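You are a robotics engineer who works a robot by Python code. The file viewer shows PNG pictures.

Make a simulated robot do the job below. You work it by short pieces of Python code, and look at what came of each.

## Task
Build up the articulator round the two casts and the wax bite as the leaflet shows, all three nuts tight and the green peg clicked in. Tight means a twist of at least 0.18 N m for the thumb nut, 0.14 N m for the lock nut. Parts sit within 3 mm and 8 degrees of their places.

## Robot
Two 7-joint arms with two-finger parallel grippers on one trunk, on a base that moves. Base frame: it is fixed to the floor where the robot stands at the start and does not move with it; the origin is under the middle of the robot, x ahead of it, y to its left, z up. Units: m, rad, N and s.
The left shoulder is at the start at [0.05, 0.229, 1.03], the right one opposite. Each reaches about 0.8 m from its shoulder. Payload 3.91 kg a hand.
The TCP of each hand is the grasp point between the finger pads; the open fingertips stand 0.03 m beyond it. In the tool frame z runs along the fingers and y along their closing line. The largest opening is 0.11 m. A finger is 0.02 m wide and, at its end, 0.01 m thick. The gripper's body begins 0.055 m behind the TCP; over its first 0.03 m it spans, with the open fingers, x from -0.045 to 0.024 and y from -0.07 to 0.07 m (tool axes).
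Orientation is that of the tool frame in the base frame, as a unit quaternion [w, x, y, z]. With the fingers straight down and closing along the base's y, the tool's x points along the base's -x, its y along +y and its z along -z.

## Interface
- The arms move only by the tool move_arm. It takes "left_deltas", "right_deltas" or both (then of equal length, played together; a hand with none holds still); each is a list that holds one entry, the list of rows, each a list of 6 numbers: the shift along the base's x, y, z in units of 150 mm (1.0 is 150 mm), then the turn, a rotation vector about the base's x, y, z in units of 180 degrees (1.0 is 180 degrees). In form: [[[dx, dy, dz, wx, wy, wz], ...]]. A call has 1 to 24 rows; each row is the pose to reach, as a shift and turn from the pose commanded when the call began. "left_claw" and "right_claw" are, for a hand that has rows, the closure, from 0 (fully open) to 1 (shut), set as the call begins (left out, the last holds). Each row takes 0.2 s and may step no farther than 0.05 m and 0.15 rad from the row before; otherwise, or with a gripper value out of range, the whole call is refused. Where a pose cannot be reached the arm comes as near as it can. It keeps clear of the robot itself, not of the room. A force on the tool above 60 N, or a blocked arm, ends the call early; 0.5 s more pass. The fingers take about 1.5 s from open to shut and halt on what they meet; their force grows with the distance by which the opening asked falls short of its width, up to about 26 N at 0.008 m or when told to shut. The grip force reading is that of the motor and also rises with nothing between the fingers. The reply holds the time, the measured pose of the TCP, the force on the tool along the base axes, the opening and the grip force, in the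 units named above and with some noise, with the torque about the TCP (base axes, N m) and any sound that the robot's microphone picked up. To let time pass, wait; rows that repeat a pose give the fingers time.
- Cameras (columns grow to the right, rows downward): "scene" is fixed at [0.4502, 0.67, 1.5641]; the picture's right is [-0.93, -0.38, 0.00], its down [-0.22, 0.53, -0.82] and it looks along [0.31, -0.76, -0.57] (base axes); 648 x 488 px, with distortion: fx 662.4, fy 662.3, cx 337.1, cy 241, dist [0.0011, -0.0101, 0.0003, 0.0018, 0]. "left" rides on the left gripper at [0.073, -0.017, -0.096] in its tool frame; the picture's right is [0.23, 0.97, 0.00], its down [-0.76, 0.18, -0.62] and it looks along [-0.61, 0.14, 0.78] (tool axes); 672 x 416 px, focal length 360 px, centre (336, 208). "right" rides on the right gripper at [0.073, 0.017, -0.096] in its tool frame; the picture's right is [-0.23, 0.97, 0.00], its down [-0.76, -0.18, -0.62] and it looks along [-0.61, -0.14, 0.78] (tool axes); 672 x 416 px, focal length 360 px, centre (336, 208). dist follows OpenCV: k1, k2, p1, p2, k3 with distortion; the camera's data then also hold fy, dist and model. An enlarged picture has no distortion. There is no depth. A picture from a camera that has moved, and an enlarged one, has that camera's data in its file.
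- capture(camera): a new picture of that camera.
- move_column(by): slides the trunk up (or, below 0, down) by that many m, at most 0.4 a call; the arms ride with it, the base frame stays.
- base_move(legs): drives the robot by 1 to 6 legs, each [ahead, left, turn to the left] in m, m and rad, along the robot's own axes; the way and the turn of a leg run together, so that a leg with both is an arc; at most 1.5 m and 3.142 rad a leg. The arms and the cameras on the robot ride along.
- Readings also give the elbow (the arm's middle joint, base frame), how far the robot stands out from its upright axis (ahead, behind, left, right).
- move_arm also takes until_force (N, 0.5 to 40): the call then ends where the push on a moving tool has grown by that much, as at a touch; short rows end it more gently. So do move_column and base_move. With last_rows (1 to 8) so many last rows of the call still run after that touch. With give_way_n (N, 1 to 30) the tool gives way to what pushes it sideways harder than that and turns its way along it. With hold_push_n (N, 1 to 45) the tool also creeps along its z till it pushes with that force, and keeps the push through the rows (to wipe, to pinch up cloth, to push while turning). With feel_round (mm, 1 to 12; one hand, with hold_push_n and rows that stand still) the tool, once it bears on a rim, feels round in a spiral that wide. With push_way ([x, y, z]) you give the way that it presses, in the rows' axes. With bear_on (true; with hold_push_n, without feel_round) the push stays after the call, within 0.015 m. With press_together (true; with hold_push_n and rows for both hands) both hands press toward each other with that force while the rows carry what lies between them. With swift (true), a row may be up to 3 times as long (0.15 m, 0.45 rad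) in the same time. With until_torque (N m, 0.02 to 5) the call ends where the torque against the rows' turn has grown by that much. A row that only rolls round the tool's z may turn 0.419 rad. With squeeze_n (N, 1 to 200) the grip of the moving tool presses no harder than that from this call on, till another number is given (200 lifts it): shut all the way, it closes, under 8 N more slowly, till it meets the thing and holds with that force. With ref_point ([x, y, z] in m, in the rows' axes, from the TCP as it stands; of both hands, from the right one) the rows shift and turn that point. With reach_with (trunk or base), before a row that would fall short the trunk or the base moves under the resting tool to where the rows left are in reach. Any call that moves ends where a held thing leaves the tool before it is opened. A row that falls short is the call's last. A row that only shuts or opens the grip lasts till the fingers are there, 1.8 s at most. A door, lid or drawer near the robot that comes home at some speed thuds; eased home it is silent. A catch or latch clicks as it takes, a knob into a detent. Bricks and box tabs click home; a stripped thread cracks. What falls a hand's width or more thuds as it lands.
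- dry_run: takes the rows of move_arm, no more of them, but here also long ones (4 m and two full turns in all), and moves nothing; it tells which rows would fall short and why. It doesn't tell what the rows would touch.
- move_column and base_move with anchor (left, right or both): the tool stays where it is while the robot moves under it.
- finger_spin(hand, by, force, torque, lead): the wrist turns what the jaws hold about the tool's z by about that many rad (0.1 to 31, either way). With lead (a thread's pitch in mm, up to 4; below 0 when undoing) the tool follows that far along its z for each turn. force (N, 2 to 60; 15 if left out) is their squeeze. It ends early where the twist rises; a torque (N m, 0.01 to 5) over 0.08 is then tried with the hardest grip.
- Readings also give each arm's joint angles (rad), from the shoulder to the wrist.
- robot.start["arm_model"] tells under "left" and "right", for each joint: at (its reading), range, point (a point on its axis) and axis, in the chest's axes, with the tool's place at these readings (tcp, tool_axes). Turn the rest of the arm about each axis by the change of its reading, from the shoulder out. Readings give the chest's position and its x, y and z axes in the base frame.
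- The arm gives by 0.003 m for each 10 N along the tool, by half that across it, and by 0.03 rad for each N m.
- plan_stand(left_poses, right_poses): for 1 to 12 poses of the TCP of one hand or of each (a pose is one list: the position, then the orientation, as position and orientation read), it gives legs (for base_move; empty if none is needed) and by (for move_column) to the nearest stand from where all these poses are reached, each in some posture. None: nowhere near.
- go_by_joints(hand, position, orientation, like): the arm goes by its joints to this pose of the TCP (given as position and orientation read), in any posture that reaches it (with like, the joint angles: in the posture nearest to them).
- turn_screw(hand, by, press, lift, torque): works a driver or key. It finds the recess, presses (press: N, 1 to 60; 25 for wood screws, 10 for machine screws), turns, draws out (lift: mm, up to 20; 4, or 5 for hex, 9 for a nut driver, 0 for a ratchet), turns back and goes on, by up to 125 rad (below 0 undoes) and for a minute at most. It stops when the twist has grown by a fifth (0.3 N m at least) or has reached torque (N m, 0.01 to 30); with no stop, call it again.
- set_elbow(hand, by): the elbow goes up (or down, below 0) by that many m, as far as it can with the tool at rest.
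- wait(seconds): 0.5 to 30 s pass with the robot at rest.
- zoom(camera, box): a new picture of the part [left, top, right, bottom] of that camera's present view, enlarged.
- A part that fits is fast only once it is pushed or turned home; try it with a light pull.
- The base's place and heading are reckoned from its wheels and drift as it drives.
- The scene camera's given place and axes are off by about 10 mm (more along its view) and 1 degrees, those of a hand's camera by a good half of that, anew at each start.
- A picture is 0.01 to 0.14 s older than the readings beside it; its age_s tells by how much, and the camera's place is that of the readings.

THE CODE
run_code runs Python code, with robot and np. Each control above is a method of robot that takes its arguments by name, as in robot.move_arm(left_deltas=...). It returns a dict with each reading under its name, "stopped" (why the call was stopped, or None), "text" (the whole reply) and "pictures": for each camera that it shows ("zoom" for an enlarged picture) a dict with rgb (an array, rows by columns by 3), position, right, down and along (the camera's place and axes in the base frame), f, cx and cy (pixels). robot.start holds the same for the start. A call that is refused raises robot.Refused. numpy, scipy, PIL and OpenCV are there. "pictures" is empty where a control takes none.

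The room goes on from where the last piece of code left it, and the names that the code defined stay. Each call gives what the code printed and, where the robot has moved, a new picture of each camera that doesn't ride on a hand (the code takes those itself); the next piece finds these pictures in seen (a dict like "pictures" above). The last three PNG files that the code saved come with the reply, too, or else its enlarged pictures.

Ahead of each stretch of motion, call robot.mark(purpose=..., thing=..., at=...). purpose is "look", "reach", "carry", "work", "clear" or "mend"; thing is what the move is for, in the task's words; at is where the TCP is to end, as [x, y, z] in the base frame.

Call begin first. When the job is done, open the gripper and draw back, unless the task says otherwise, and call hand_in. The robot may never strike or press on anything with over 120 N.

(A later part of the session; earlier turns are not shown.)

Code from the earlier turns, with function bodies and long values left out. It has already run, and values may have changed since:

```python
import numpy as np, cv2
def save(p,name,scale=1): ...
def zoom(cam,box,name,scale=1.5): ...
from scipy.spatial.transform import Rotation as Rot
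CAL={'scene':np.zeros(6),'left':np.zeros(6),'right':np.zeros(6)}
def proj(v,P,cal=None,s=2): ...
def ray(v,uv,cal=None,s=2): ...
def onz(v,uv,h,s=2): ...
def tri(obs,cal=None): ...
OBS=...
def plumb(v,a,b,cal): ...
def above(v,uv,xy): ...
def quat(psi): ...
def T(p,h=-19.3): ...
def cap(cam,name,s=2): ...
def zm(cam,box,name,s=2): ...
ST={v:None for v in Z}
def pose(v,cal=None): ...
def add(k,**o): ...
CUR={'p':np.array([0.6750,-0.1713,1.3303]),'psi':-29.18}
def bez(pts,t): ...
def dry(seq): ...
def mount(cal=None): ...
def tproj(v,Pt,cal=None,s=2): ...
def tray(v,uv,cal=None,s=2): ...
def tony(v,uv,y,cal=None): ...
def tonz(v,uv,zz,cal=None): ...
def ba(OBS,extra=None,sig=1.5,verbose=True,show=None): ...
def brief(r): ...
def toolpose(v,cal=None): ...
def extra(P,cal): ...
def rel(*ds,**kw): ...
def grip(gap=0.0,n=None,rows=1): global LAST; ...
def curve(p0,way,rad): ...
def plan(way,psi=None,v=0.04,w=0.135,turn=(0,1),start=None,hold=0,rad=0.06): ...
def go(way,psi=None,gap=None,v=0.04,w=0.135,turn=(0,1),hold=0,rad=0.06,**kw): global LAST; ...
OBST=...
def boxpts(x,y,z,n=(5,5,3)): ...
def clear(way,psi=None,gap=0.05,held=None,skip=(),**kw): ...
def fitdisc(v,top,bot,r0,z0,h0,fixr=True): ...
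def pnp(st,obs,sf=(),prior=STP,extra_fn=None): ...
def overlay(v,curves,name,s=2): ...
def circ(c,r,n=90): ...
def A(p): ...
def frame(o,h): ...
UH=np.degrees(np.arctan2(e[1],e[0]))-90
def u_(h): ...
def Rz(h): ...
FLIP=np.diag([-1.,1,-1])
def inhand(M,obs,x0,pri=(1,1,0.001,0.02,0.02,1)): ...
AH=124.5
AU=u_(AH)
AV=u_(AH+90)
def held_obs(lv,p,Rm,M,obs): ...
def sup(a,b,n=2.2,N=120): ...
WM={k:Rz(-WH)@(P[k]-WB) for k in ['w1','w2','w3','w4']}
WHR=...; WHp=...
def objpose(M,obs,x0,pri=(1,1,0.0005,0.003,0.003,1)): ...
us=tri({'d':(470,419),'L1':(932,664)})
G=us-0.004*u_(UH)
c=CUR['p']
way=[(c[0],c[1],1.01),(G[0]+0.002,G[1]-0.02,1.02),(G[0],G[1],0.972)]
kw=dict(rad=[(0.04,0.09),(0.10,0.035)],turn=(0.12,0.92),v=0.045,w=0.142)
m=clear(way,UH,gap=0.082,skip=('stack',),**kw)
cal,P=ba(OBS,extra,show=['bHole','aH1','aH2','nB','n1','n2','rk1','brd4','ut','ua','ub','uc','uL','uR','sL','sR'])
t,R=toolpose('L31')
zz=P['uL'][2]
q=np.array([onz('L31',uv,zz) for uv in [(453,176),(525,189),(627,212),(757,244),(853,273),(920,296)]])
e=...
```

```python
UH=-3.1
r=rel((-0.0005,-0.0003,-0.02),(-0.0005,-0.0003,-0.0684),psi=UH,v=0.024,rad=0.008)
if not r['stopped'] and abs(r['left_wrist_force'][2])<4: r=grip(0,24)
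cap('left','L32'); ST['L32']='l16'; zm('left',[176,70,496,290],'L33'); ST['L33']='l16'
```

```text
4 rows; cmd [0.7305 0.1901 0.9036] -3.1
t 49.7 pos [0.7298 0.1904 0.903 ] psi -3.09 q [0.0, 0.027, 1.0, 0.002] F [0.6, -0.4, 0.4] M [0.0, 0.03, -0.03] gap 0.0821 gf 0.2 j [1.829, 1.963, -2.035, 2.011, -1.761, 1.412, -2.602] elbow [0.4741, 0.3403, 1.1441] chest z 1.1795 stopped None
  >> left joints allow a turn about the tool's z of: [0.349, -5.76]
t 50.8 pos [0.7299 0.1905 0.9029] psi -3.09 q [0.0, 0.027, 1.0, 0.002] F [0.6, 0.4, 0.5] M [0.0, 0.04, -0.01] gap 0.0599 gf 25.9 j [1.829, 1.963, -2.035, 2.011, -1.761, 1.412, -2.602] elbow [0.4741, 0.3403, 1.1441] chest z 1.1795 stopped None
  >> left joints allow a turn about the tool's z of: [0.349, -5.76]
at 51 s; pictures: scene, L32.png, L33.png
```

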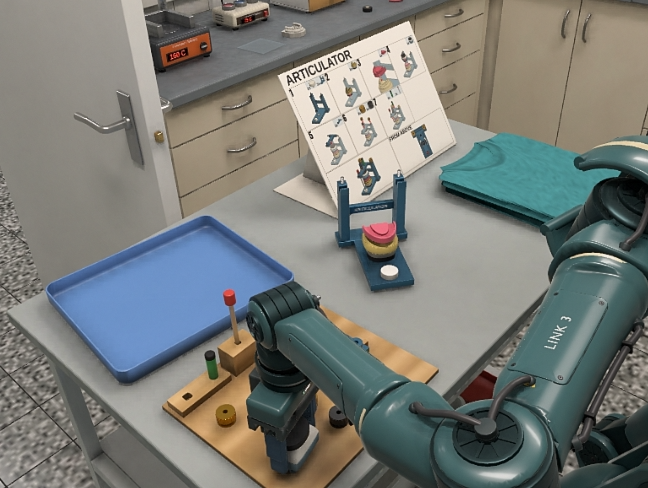

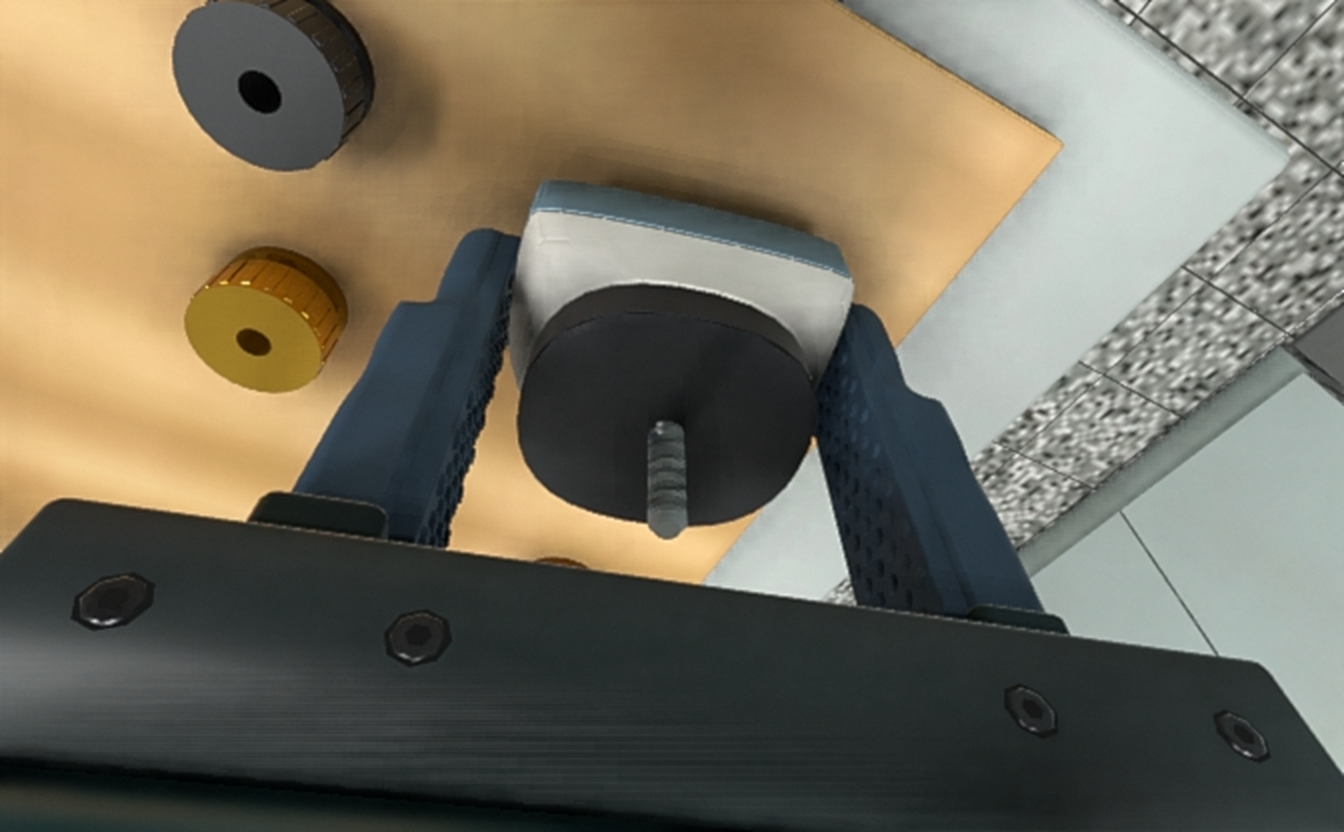

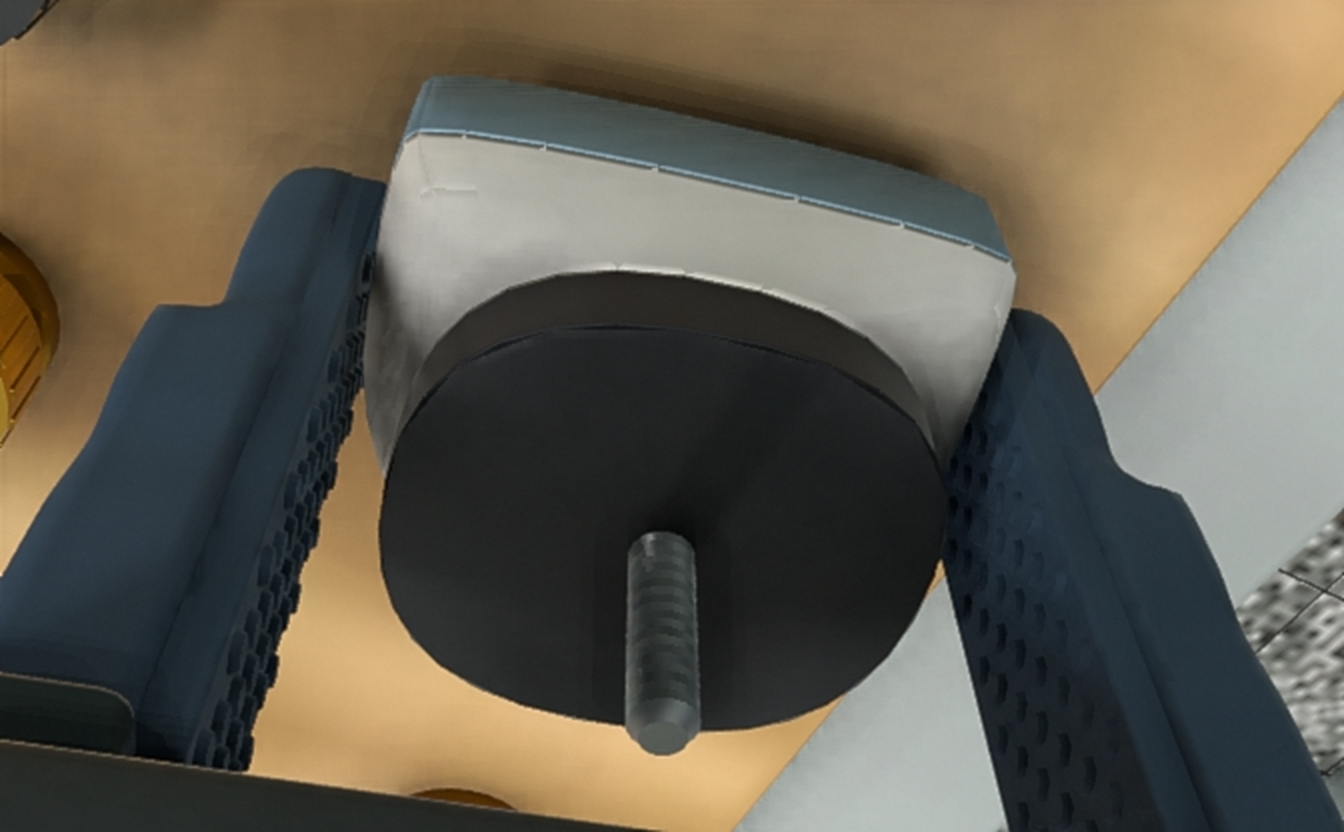

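```python
UB=np.array([P['ut'][0],P['ut'][1],0.8579])
UM={k:Rz(-UH)@(P[k]-UB) for k in ['ut','ua','ub','uc']}
for k,uv in [('u1',(453,176)),('u2',(525,189)),('u6',(920,296))]: UM[k]=Rz(-UH)@(onz('L31',uv,0.8862)-UB)
UHp,UHR=inhand(UM,[('L33','ut',(662,738)),('L33','ua',(797,198)),('L33','ub',(657,167)),('L33','uc',(902,224)),('L33','u1',(464,133)),('L33','u2',(545,145)),('L33','u6',(973,246))],np.array([-0.0045,0,0.045,0,0,0]),pri=(1,1,0.002,0.02,0.01,1))
KEY=P['bHole']-0.060*AU+0.0002*AV
pnp('l14',[('L28','bJR',(871,83)),('L29','bFL',(241,736)),('L29','bFR',(784,817)),('L28','brd2',(141,387))],extra_fn=held_obs('L28',WHp,WHR,WM,[('S13','w2',(515,355)),('S13','w1',(723,330)),('S13','w3',(811,316))]))
t,R=toolpose('L28'); Cw=t+R@WHp; print('wax',Cw,A(Cw),Rot.from_matrix(R@WHR).as_euler('ZYX',degrees=True))
pnp('l13',[('L26','bJR',(853,63)),('L27','bFL',(263,654)),('L26','brd2',(172,356))],extra_fn=held_obs('L26',WHp,WHR,WM,[('S12','w2',(517,256)),('S12','w1',(725,229)),('S12','w3',(812,217))]))
def onv(v,uv,vv):
    p,d=ray(v,uv); return A(p+d*((vv-(p-P['bHole'])@AV)/(d@AV)))
print('slot R',[onv('L26',uv,0.0443) for uv in [(1128,134),(1091,203),(1118,232),(1118,252),(1105,278),(1185,147),(1168,158)]])
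print('slot R',[onv('L28',uv,0.0443) for uv in [(1213,186),(1163,264),(1201,303),(1203,331),(1184,358),(1268,219)]])
print('slot L',[onv('L28',uv,-0.0440) for uv in [(312,79),(283,113),(277,140),(280,178)]])
yaw=np.degrees(Rot.from_matrix(FLIP@UHR).as_rotvec()[2]); psi=AH-yaw
UT=KEY+np.array([0,0,0.0478+0.003])
T_=UT-Rz(psi)@FLIP@UHp+np.array([0.0010,-0.0006,0]); print(T_,psi)
del OBST['upper']
c=CUR['p']; way=[(c[0],c[1],1.0),(T_[0]-0.014,T_[1]+0.025,1.025),(T_[0],T_[1],T_[2]+0.018)]
kw=dict(rad=[(0.06,0.08),(0.09,0.035)],turn=(0.08,0.85),v=0.04,w=0.142)
m=clear(way,psi,gap=0.06,held=(0.03,0.045),**kw)
```

```text
in hand [-0.0044 -0.0003  0.0455] rot deg [-0.263   0.0138 -0.03  ] res [ 0.  -0.1  0.5  0.1 -0.4  0.  -0.2  0.2  0.3 -0.1 -0.4  0.   0.2 -0.1  0.  -0.   0.2 -0.2  0.  -0. ]
l14 [-0.0005  0.0014 -0.0001  0.0014 -0.0002  0.0004] res [-0.5  0.1  0.8 -0.2 -1.  -0.2  0.2  1.   0.4  1.1 -1.1 -0.9  0.6 -0.1]
wax [ 0.7848 -0.264   0.9099] [-0.0786  0.0002  0.0438] [124.616    0.0086   0.2592]
l13 [-0.0016  0.0005  0.      0.0006  0.0012  0.0006] res [ 0.8  0.8  1.  -0.3 -0.6  0.9 -0.2  0.4 -0.7 -0.4  1.8 -0.6]
slot R [array([-0.1303,  0.0443,  0.1004]), array([-0.1217,  0.0443,  0.1012]), array([-0.1212,  0.0443,  0.1088]), array([-0.1196,  0.0443,  0.1108]), array([-0.1164,  0.0443,  0.1114]), array([-0.1321,  0.0443,  0.1105]), array([-0.1304,  0.0443,  0.1091])]
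slot R [array([-0.1304,  0.0443,  0.0999]), array([-0.1218,  0.0443,  0.1006]), array([-0.1213,  0.0443,  0.1082]), array([-0.1195,  0.0443,  0.1107]), array([-0.1163,  0.0443,  0.1109]), array([-0.1306,  0.0443,  0.1084])]
slot L [array([-0.1224, -0.044 ,  0.102 ]), array([-0.1213, -0.044 ,  0.1087]), array([-0.1196, -0.044 ,  0.1104]), array([-0.1165, -0.044 ,  0.1107])]
[ 0.7775 -0.2531  0.9624] 124.53001010671854
20 rows; near: {('held', 'stack'): 0.0144, ('held', 'postL'): 0.0277, ('held', 'postR'): 0.0283, ('fing', 'stack'): 0.0294}
at 51 s; pictures: none, as the robot has not moved
```

```python
robot.mark(purpose='carry',thing='upper cast',at=[float(x) for x in T_])
r=go(way,psi,**kw)
cap('left','L34'); ST['L34']='l17'; zm('left',[176,50,496,290],'L35'); ST['L35']='l17'; zm('scene',[327,185,435,266],'S15')
```

```text
20 rows; cmd [ 0.7775 -0.2531  0.9804] 124.53001010671854
t 55.3 pos [ 0.7778 -0.2539  0.9797] psi -235.54 q [0.0, 0.885, -0.466, -0.002] F [-0.4, -0.6, -1.7] M [-0.01, -0.02, 0.0] gap 0.0599 gf 25.7 j [1.737, 0.572, -1.843, 1.548, -1.421, 1.396, 0.482] elbow [0.7249, 0.0368, 1.2192] chest z 1.1798 stopped None
  >> left joints allow a turn about the tool's z of: [3.491, -2.618]
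at 55 s; pictures: scene, L34.png, L35.png, S15.png
```

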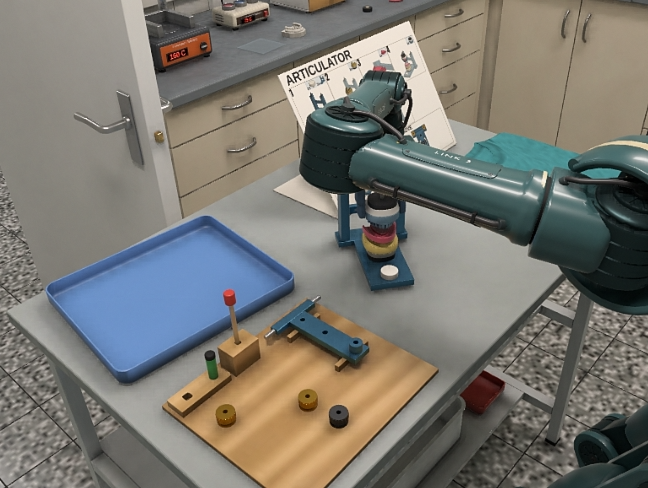

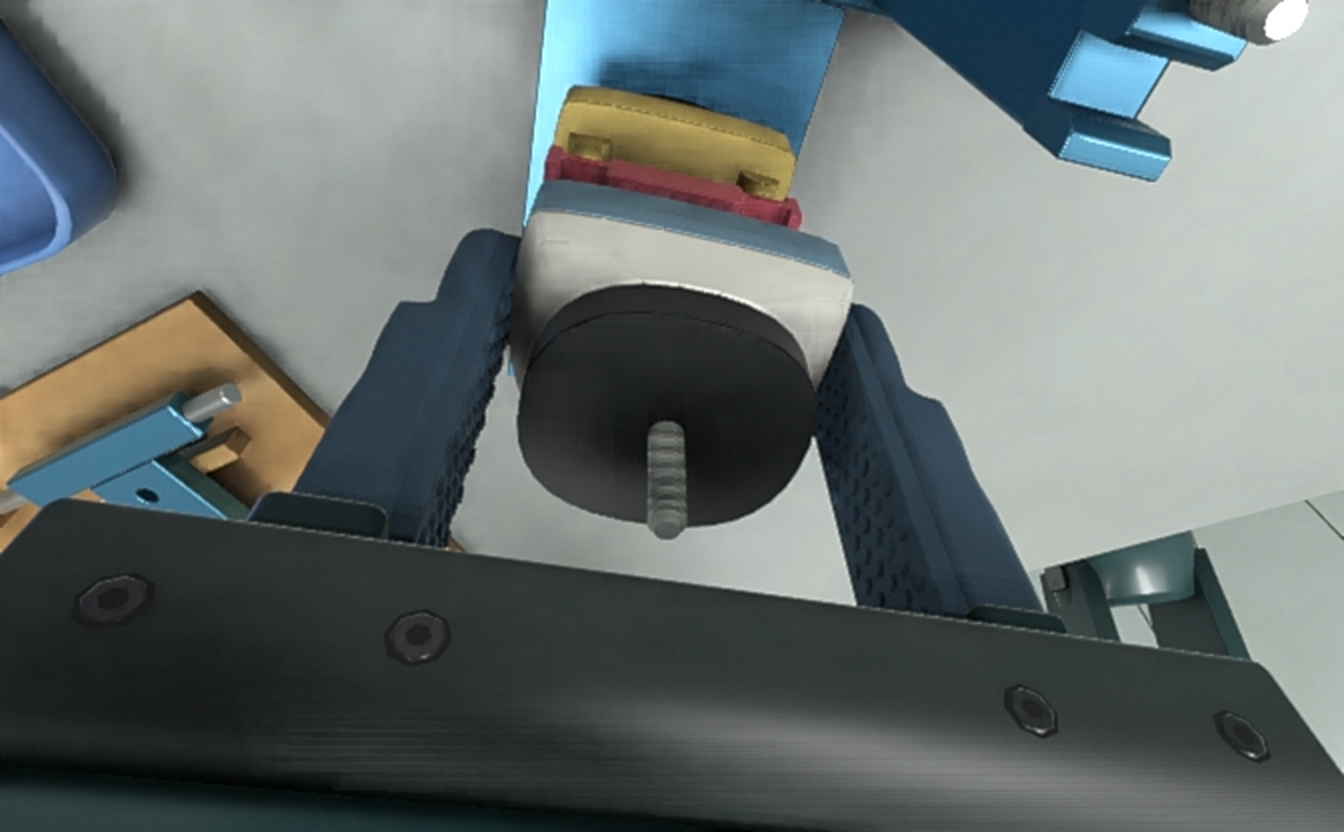

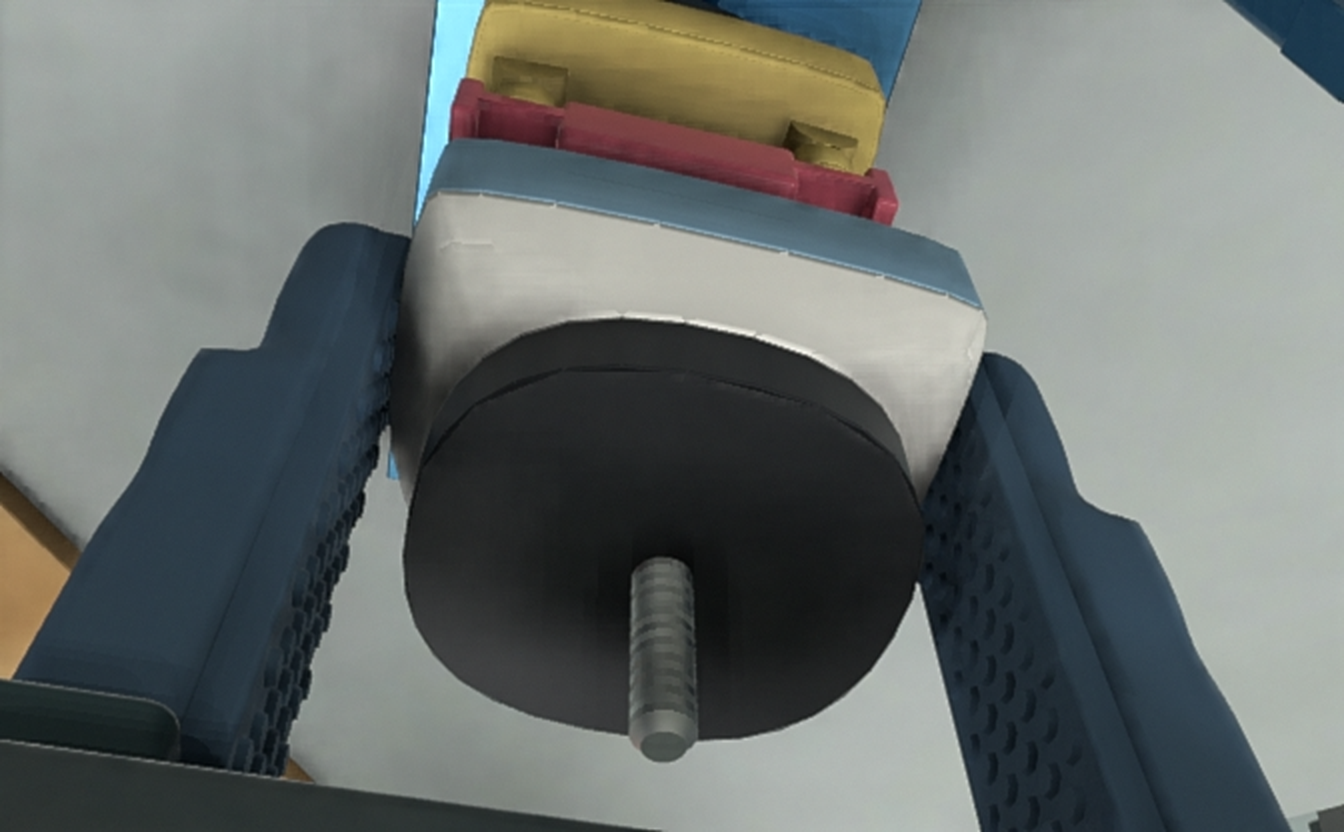

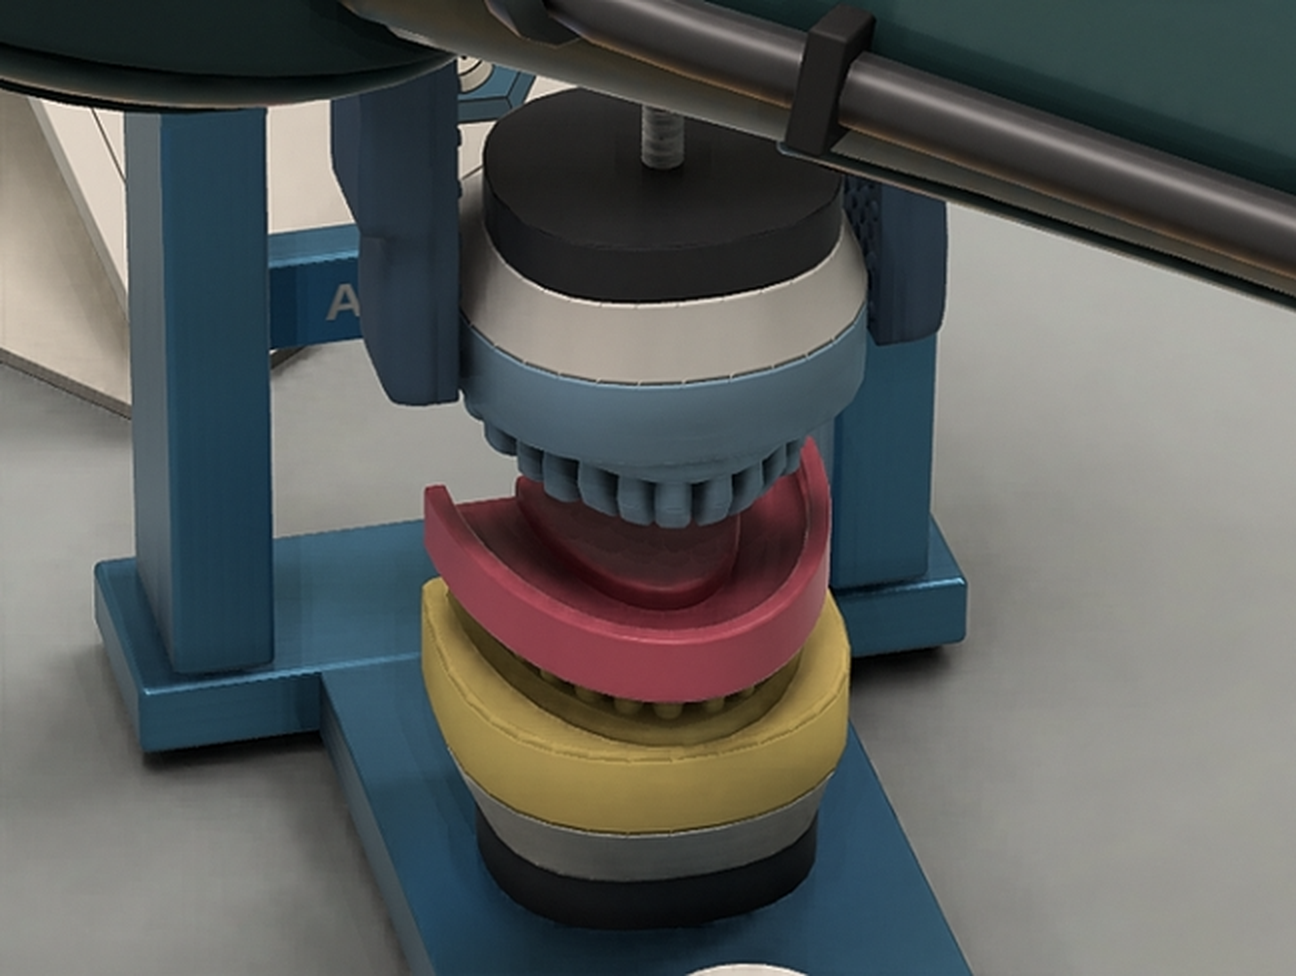

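```python
UM['us']=np.array([0,0,0.906-0.8579])
pnp('l17',[('L34','bJR',(843,8)),('L35','bFL',(387,477)),('L34','brd2',(191,298)),('L34','aH1',(147,495)),('L34','sR',(1286,18))],extra_fn=held_obs('L34',UHp,UHR,UM,[('S15','us',(663,158))]))
t,R=toolpose('L34'); C=t+R@UHp; Rw=R@UHR; print('tool',t,'cast',C,A(C),Rot.from_matrix(Rw).as_euler('ZYX',degrees=True),'to target',UT-C)
print(A(onz('L35',(452,106),0.9209)),A(onz('L35',(897,203),0.9209)))
```

```text
l17 [0.0003 0.0003 0.0003 0.0019 0.0018 0.0008] res [ 1.5  2.   0.2 -0.3 -0.9  0.8  0.3 -0.3 -1.  -1.1 -0.5  1.5]
tool [ 0.7765 -0.2539  0.9799] cast [ 0.7739 -0.2499  0.9345] [-0.0609  0.0012  0.0683] [124.3785  -0.3342  -0.0029] to target [ 0.0003  0.0013 -0.0175]
[-0.0789 -0.0289  0.0547] [-0.0788  0.0292  0.0547]
at 55 s; pictures: none, as the robot has not moved
```

```python
r=rel((0.0003,0.0011,-0.005),(0.0003,0.0011,-0.0215),v=0.0035,rad=0.002,until_force=5)
cap('left','L36'); ST['L36']='l18'; zm('left',[176,50,496,290],'L37'); ST['L37']='l18'; zm('scene',[327,185,435,266],'S16')
```

```text
8 rows; cmd [ 0.7778 -0.252   0.9589] 124.53001010671854
t 57.6 pos [ 0.7784 -0.2529  0.9627] psi -235.54 q [0.0, 0.885, -0.466, -0.001] F [0.1, 0.0, 0.0] M [0.01, 0.01, 0.01] gap 0.0599 gf 26.4 j [1.705, 0.574, -1.854, 1.546, -1.445, 1.365, 0.482] elbow [0.7221, 0.038, 1.2106] chest z 1.1797 stopped stopped in row 8 (left hand): the force on the tool changed by as much as was asked; the commanded pose now lies on the row's line, as far along as the tool got
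  >> left joints allow a turn about the tool's z of: [3.491, -2.443]
  >> stopped in row 8 (left hand): the force on the tool changed by as much as was asked; the commanded pose now lies on the row's line, as far along as the tool got
at 58 s; pictures: scene, L36.png, L37.png, S16.png
```

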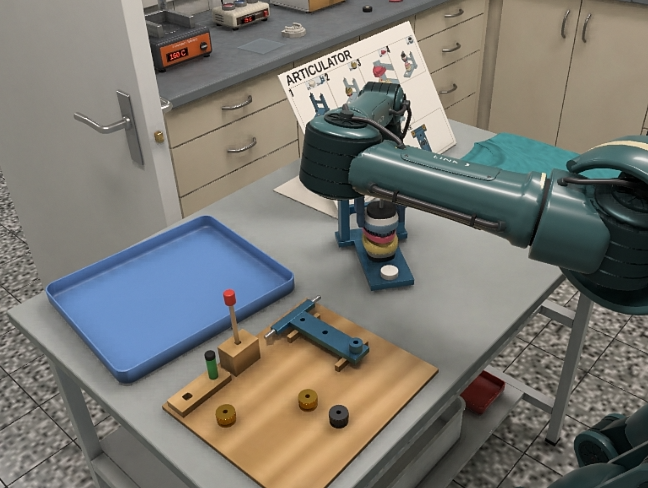

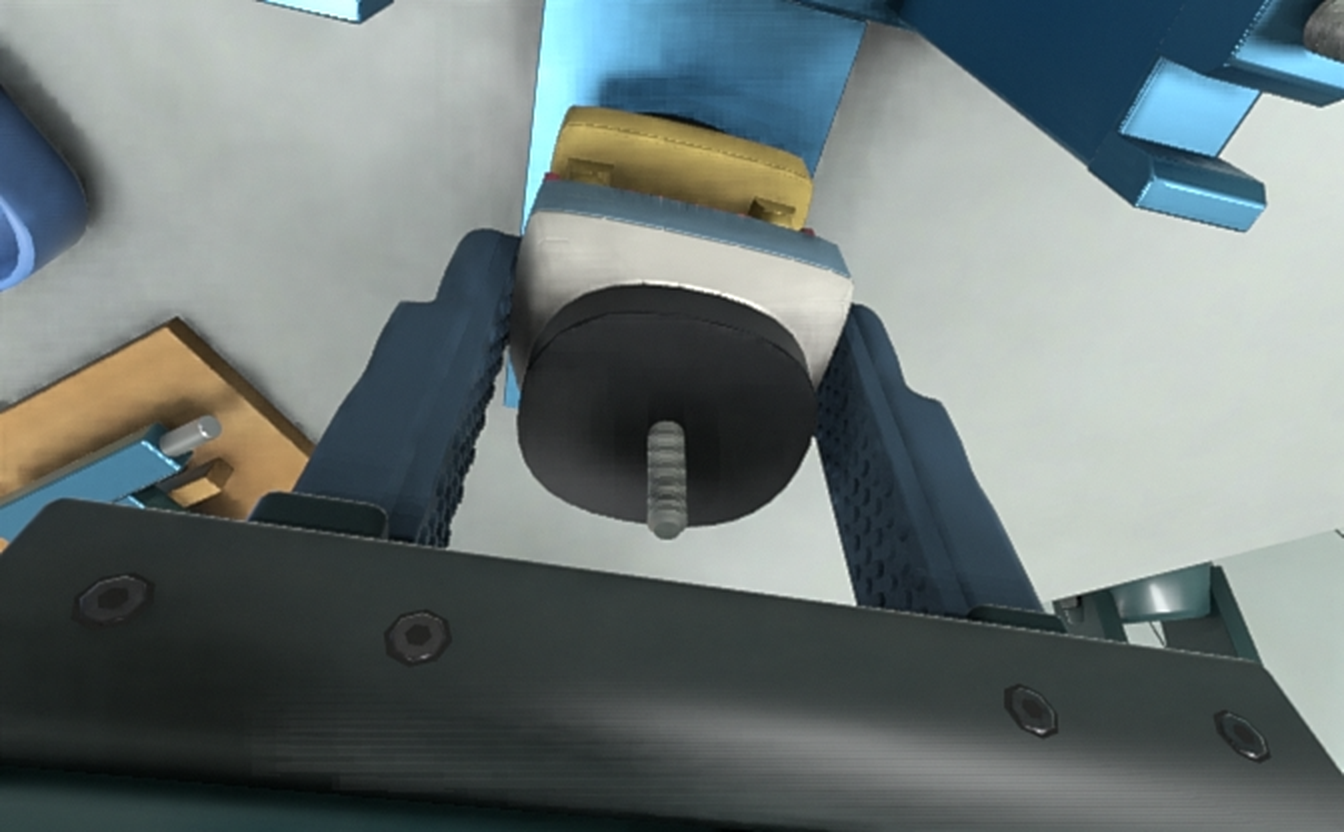

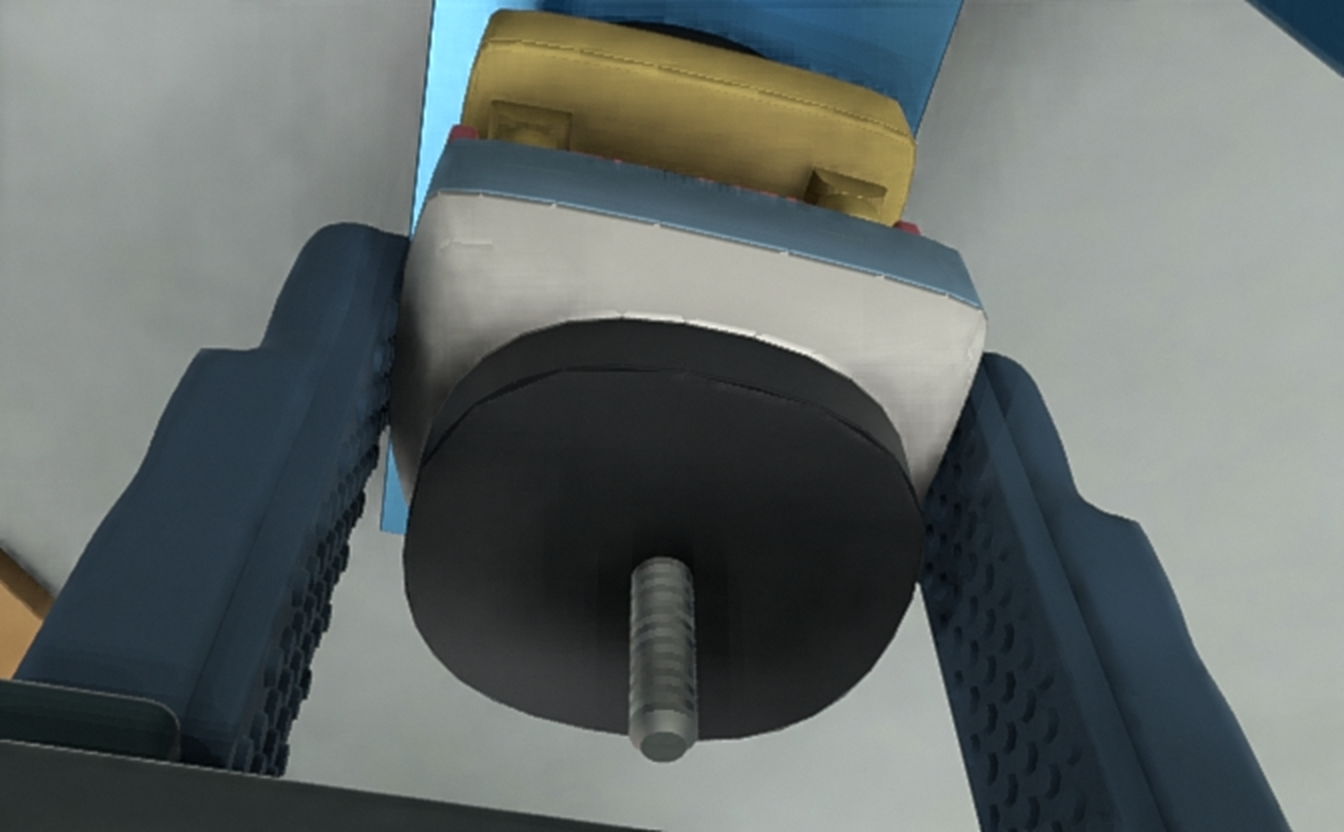

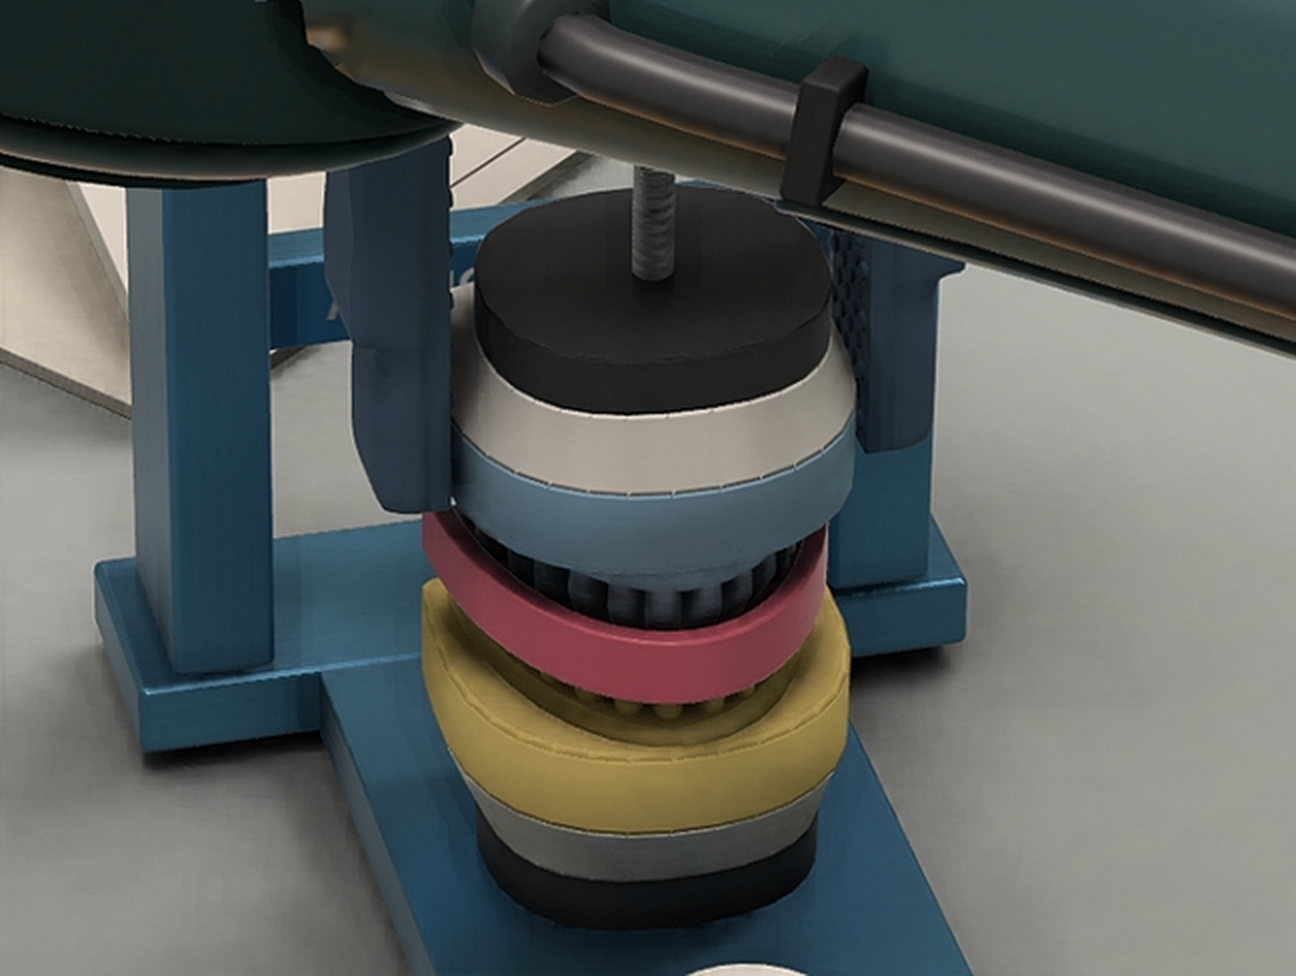

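```python
pnp('l18',[('L36','bJR',(867,23)),('L37','bFL',(380,531)),('L36','brd2',(167,325))],extra_fn=held_obs('L36',UHp,UHR,UM,[('S16','us',(653,269))]))
t,R=toolpose('L36'); C=t+R@UHp; Rw=R@UHR; print('tool',t,'cast',C,A(C),Rot.from_matrix(Rw).as_euler('ZYX',degrees=True),'stud top',A(C+Rw@UM['ut']))
CUR['p']=np.array([0.7778,-0.252,0.963])
robot.mark(purpose='clear',thing='upper cast',at=[0.778,-0.252,1.04])
grip(0.072)
OBST['stack']=(0.7742,-0.2485,.03,.966); OBST['stud']=(0.7742,-0.2485,.003,.988)
e=P['aBoss']-P['aH1']; RH=np.degrees(np.arctan2(e[1],e[0])); G=P['aH2']-0.012*u_(RH); c=CUR['p']; print(RH,G)
way=[(c[0],c[1],1.045),(G[0],G[1]-0.02,1.035),(G[0]+0.001,G[1]-0.001,0.96)]
kw=dict(rad=[(0.04,0.08),(0.09,0.05)],turn=(0.2,0.9),v=0.04)
m=clear(way,RH,gap=0.072,skip=('stack',),**kw); clear(way,RH,gap=0.072,**kw)
if m>0.008:
    robot.mark(purpose='reach',thing='upper arm of the articulator',at=[G[0],G[1],0.9015])
    go(way,RH,**kw)
    cap('left','L38'); ST['L38']='l19'; zm('left',[216,0,456,260],'L39'); ST['L39']='l19'; zm('scene',[327,170,435,251],'S17')
```

```text
l18 [-0.0009  0.0008  0.0012  0.0016  0.0009  0.0012] res [-1.   0.5  0.4 -0.9  0.4  1.2 -0.2  1.1]
tool [ 0.7771 -0.2523  0.9625] cast [ 0.7747 -0.2485  0.917 ] [-0.0601 -0.0002  0.0508] [124.3361  -0.1019  -0.0888] stud top [-0.0602 -0.0001  0.1211]
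t 58.2 pos [ 0.7782 -0.2514  0.9628] psi -235.54 q [0.0, 0.885, -0.466, -0.001] F [-0.6, -0.3, 0.3] M [-0.03, -0.01, 0.0] gap 0.0716 gf 0.0 j [1.707, 0.576, -1.854, 1.55, -1.447, 1.365, 0.483] elbow [0.7225, 0.0366, 1.2107] chest z 1.1798 stopped None
  >> left joints allow a turn about the tool's z of: [3.491, -2.443]
162.87833211323743 [ 0.7891 -0.016   0.8801]
10 rows; near: {('fing', 'stud'): 0.022}
10 rows; near: {('fing', 'stack'): 0.0051, ('fing', 'stud'): 0.022}
10 rows; cmd [ 0.7901 -0.017   0.96  ] 162.87833211323743
t 60.5 pos [ 0.7898 -0.0161  0.9583] psi -197.14 q [-0.002, 0.989, -0.149, -0.002] F [0.5, -1.0, 0.3] M [0.01, -0.01, -0.01] gap 0.0716 gf 0.1 j [1.792, 1.297, -1.93, 1.93, -1.566, 1.417, 0.833] elbow [0.6455, 0.2421, 1.1914] chest z 1.1797 stopped None
  >> left joints allow a turn about the tool's z of: [3.84, -2.094]
at 61 s; pictures: scene, L38.png, L39.png, S17.png
```

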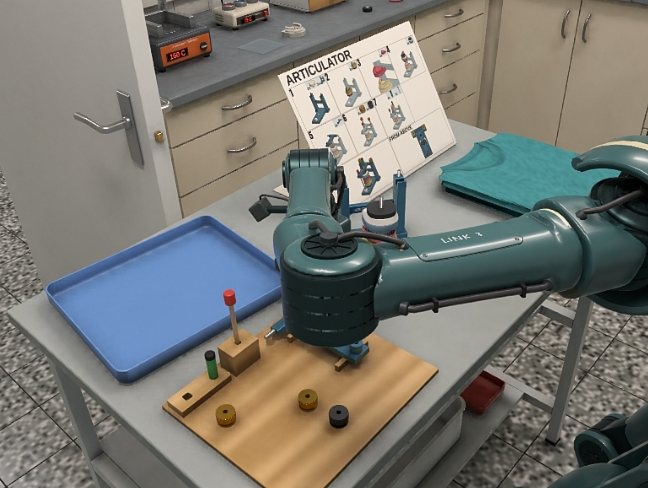

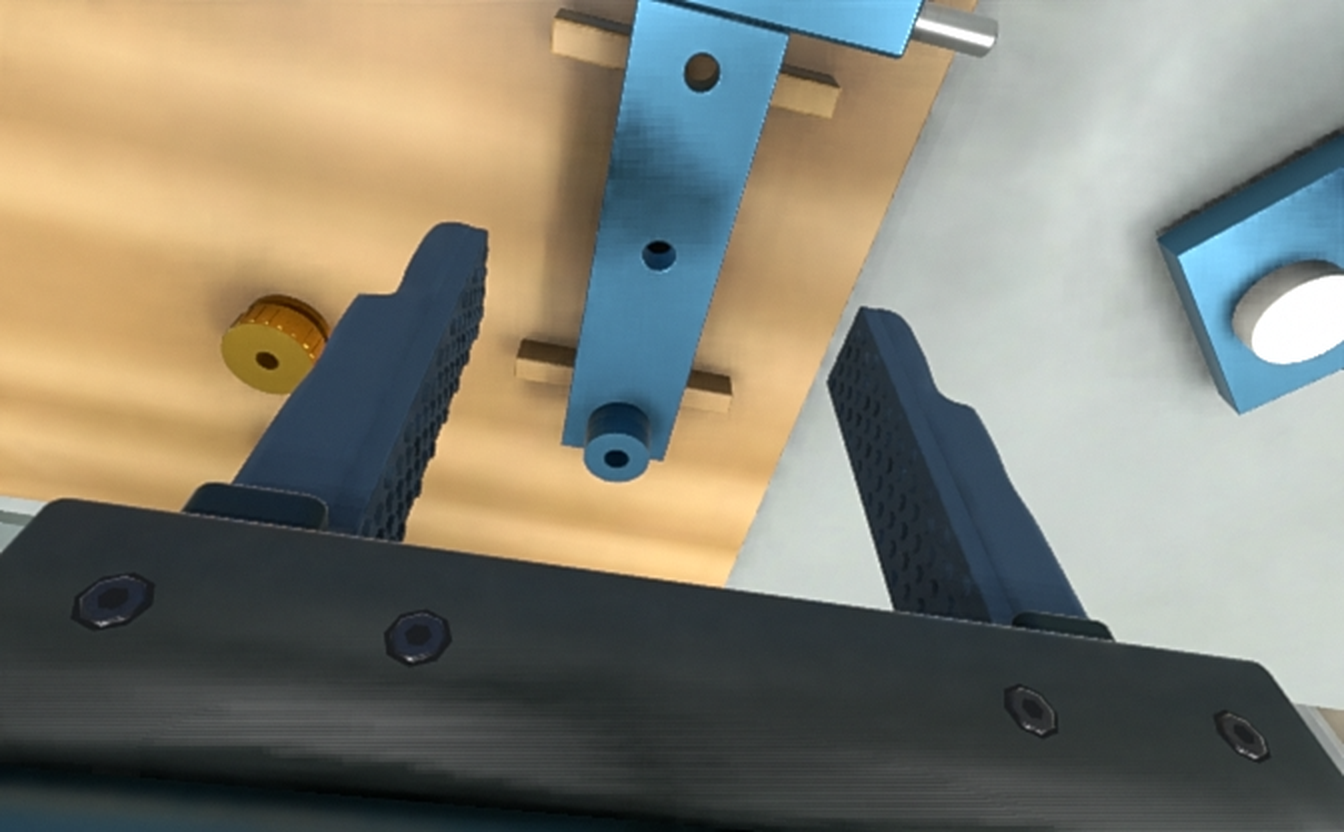

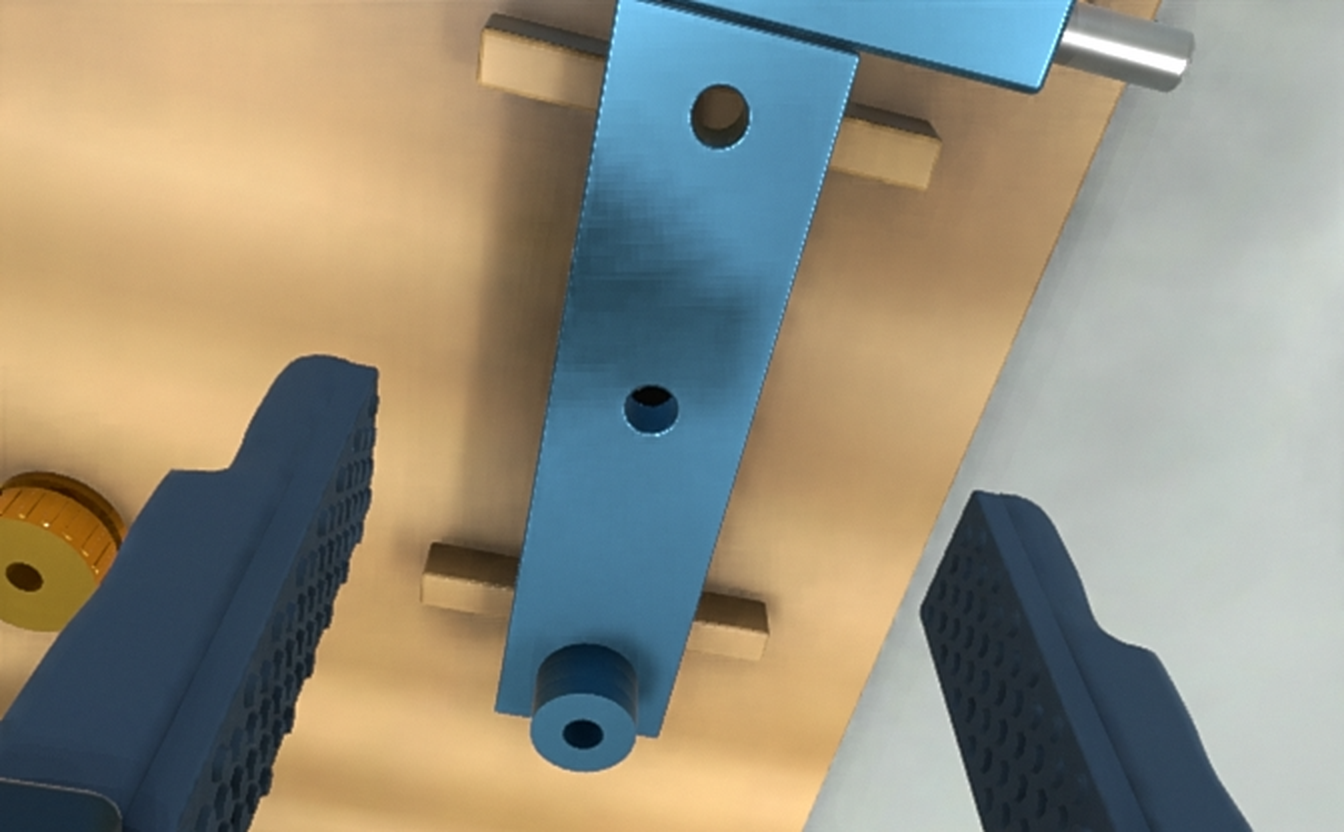

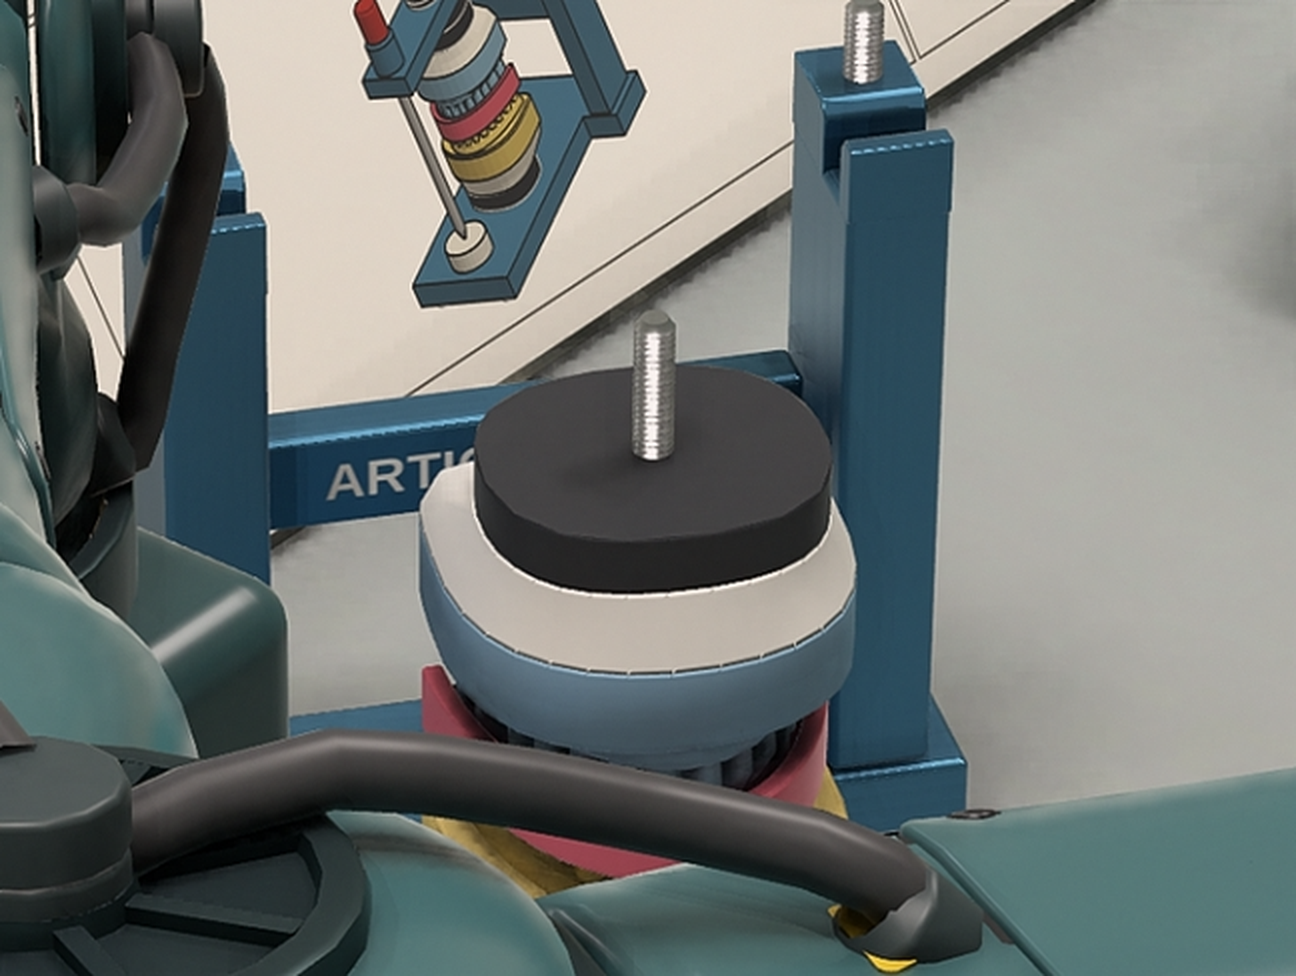

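```python
pnp('l19',[('L39','aH1',(720,117)),('L39','aH2',(651,410)),('L39','aBoss',(582,734)),('L39','aF2',(496,711)),('L39','aF1',(659,737)),('L39','n1',(24,576)),('L38','bFL',(1179,258)),('L38','bFR',(1239,414))])
t,R=toolpose('L39'); print('tool',t,R[:,2],np.degrees(np.arctan2(-R[1,0],-R[0,0])),CUR)
print('underside',above('e',(1114,897),P['aF2']),above('e',(1285,743),P['aF1']))
print('stud top',A(onz('S17',(655,317),0.9873)),'base',A(onz('S17',(653,449),0.9652)))
ax1=tri({'e':(41,572),'L5':(562,490)}); ax2=tri({'e':(688,82),'L5':(67,487)}); FA=frame(P['aH2'],RH); print(FA(ax1),FA(ax2),FA(P['aH1']),FA(P['aBoss']),FA(P['aF1']),FA(P['aF2']))
print('hole r',[np.linalg.norm(onz('L39',uv,P['aH2'][2])-P['aH2']) for uv in [(624,410),(678,410),(651,385),(651,436)]],[np.linalg.norm(onz('L39',uv,P['aH1'][2])-P['aH1']) for uv in [(690,117),(750,117),(720,84),(720,150)]])
print('crossbar corner',FA(onz('L39',(1040,94),0.881)),'axle',FA(onz('L39',(1170,92),0.876)),FA(onz('L39',(1194,33),0.876)))
print(G-t)
```

```text
l19 [-0.     -0.0001 -0.0001  0.0003  0.0005  0.0007] res [ 0.4 -0.5  0.5 -0.1  0.3  0.2 -0.7  0.6 -0.8  0.7  0.8  0.3 -1.2 -1.5  0.6  0.8]
tool [ 0.7895 -0.0162  0.9584] [-0.0026  0.0027 -1.    ] 162.86039504121385 {'p': array([ 0.7901, -0.017 ,  0.96  ]), 'psi': np.float64(162.87833211323743)}
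underside [0.7141 0.0248 0.8704] [ 0.7044 -0.0073  0.8705]
stud top [-0.0601 -0.0001  0.1211] base [-0.0607  0.      0.099 ]
[-0.0652 -0.0625 -0.0035] [-0.0663  0.0615 -0.0045] [-0.0461 -0.0001  0.    ] [ 0.06   -0.0001  0.0152] [0.0716 0.0167 0.    ] [ 0.0718 -0.0168 -0.    ]
hole r [np.float64(0.004608492403900421), np.float64(0.004297327269320398), np.float64(0.004389314781322685), np.float64(0.004806822231961148)] [np.float64(0.004327952766720387), np.float64(0.0041044727333513715), np.float64(0.0041168121300084225), np.float64(0.004505707337183506)]
crossbar corner [-0.0588  0.0422  0.0009] axle [-0.0624  0.0618 -0.0041] [-0.07    0.0614 -0.0041]
[-0.0004  0.0002 -0.0783]
at 61 s; pictures: none, as the robot has not moved
```

```python
r=rel((-0.0003,0.0001,-0.0563),gap=0.05,v=0.022)
if not r['stopped'] and abs(r['left_wrist_force'][2])<4: r=grip(0,200)
cap('left','L40'); ST['L40']='l20'; zm('left',[216,40,456,300],'L41'); ST['L41']='l20'
```

```text
4 rows; cmd [ 0.7898 -0.0169  0.9037] 162.87833211323743
t 61.8 pos [ 0.7908 -0.017   0.9029] psi -197.14 q [-0.002, 0.989, -0.149, -0.002] F [0.1, -0.9, -0.1] M [-0.02, 0.0, 0.02] gap 0.0496 gf 0.0 j [1.723, 1.258, -2.032, 1.897, -1.628, 1.26, 0.848] elbow [0.652, 0.2315, 1.1885] chest z 1.1782 stopped None
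  >> left joints allow a turn about the tool's z of: [3.84, -2.094]
t 62.5 pos [ 0.7909 -0.0168  0.9025] psi -197.14 q [-0.002, 0.989, -0.149, -0.002] F [0.8, 0.3, -0.1] M [0.0, 0.03, -0.01] gap 0.0339 gf 26.3 j [1.721, 1.258, -2.032, 1.897, -1.63, 1.258, 0.848] elbow [0.652, 0.2315, 1.1885] chest z 1.1782 stopped None
  >> left joints allow a turn about the tool's z of: [3.84, -2.094]
at 63 s; pictures: scene, L40.png, L41.png
```

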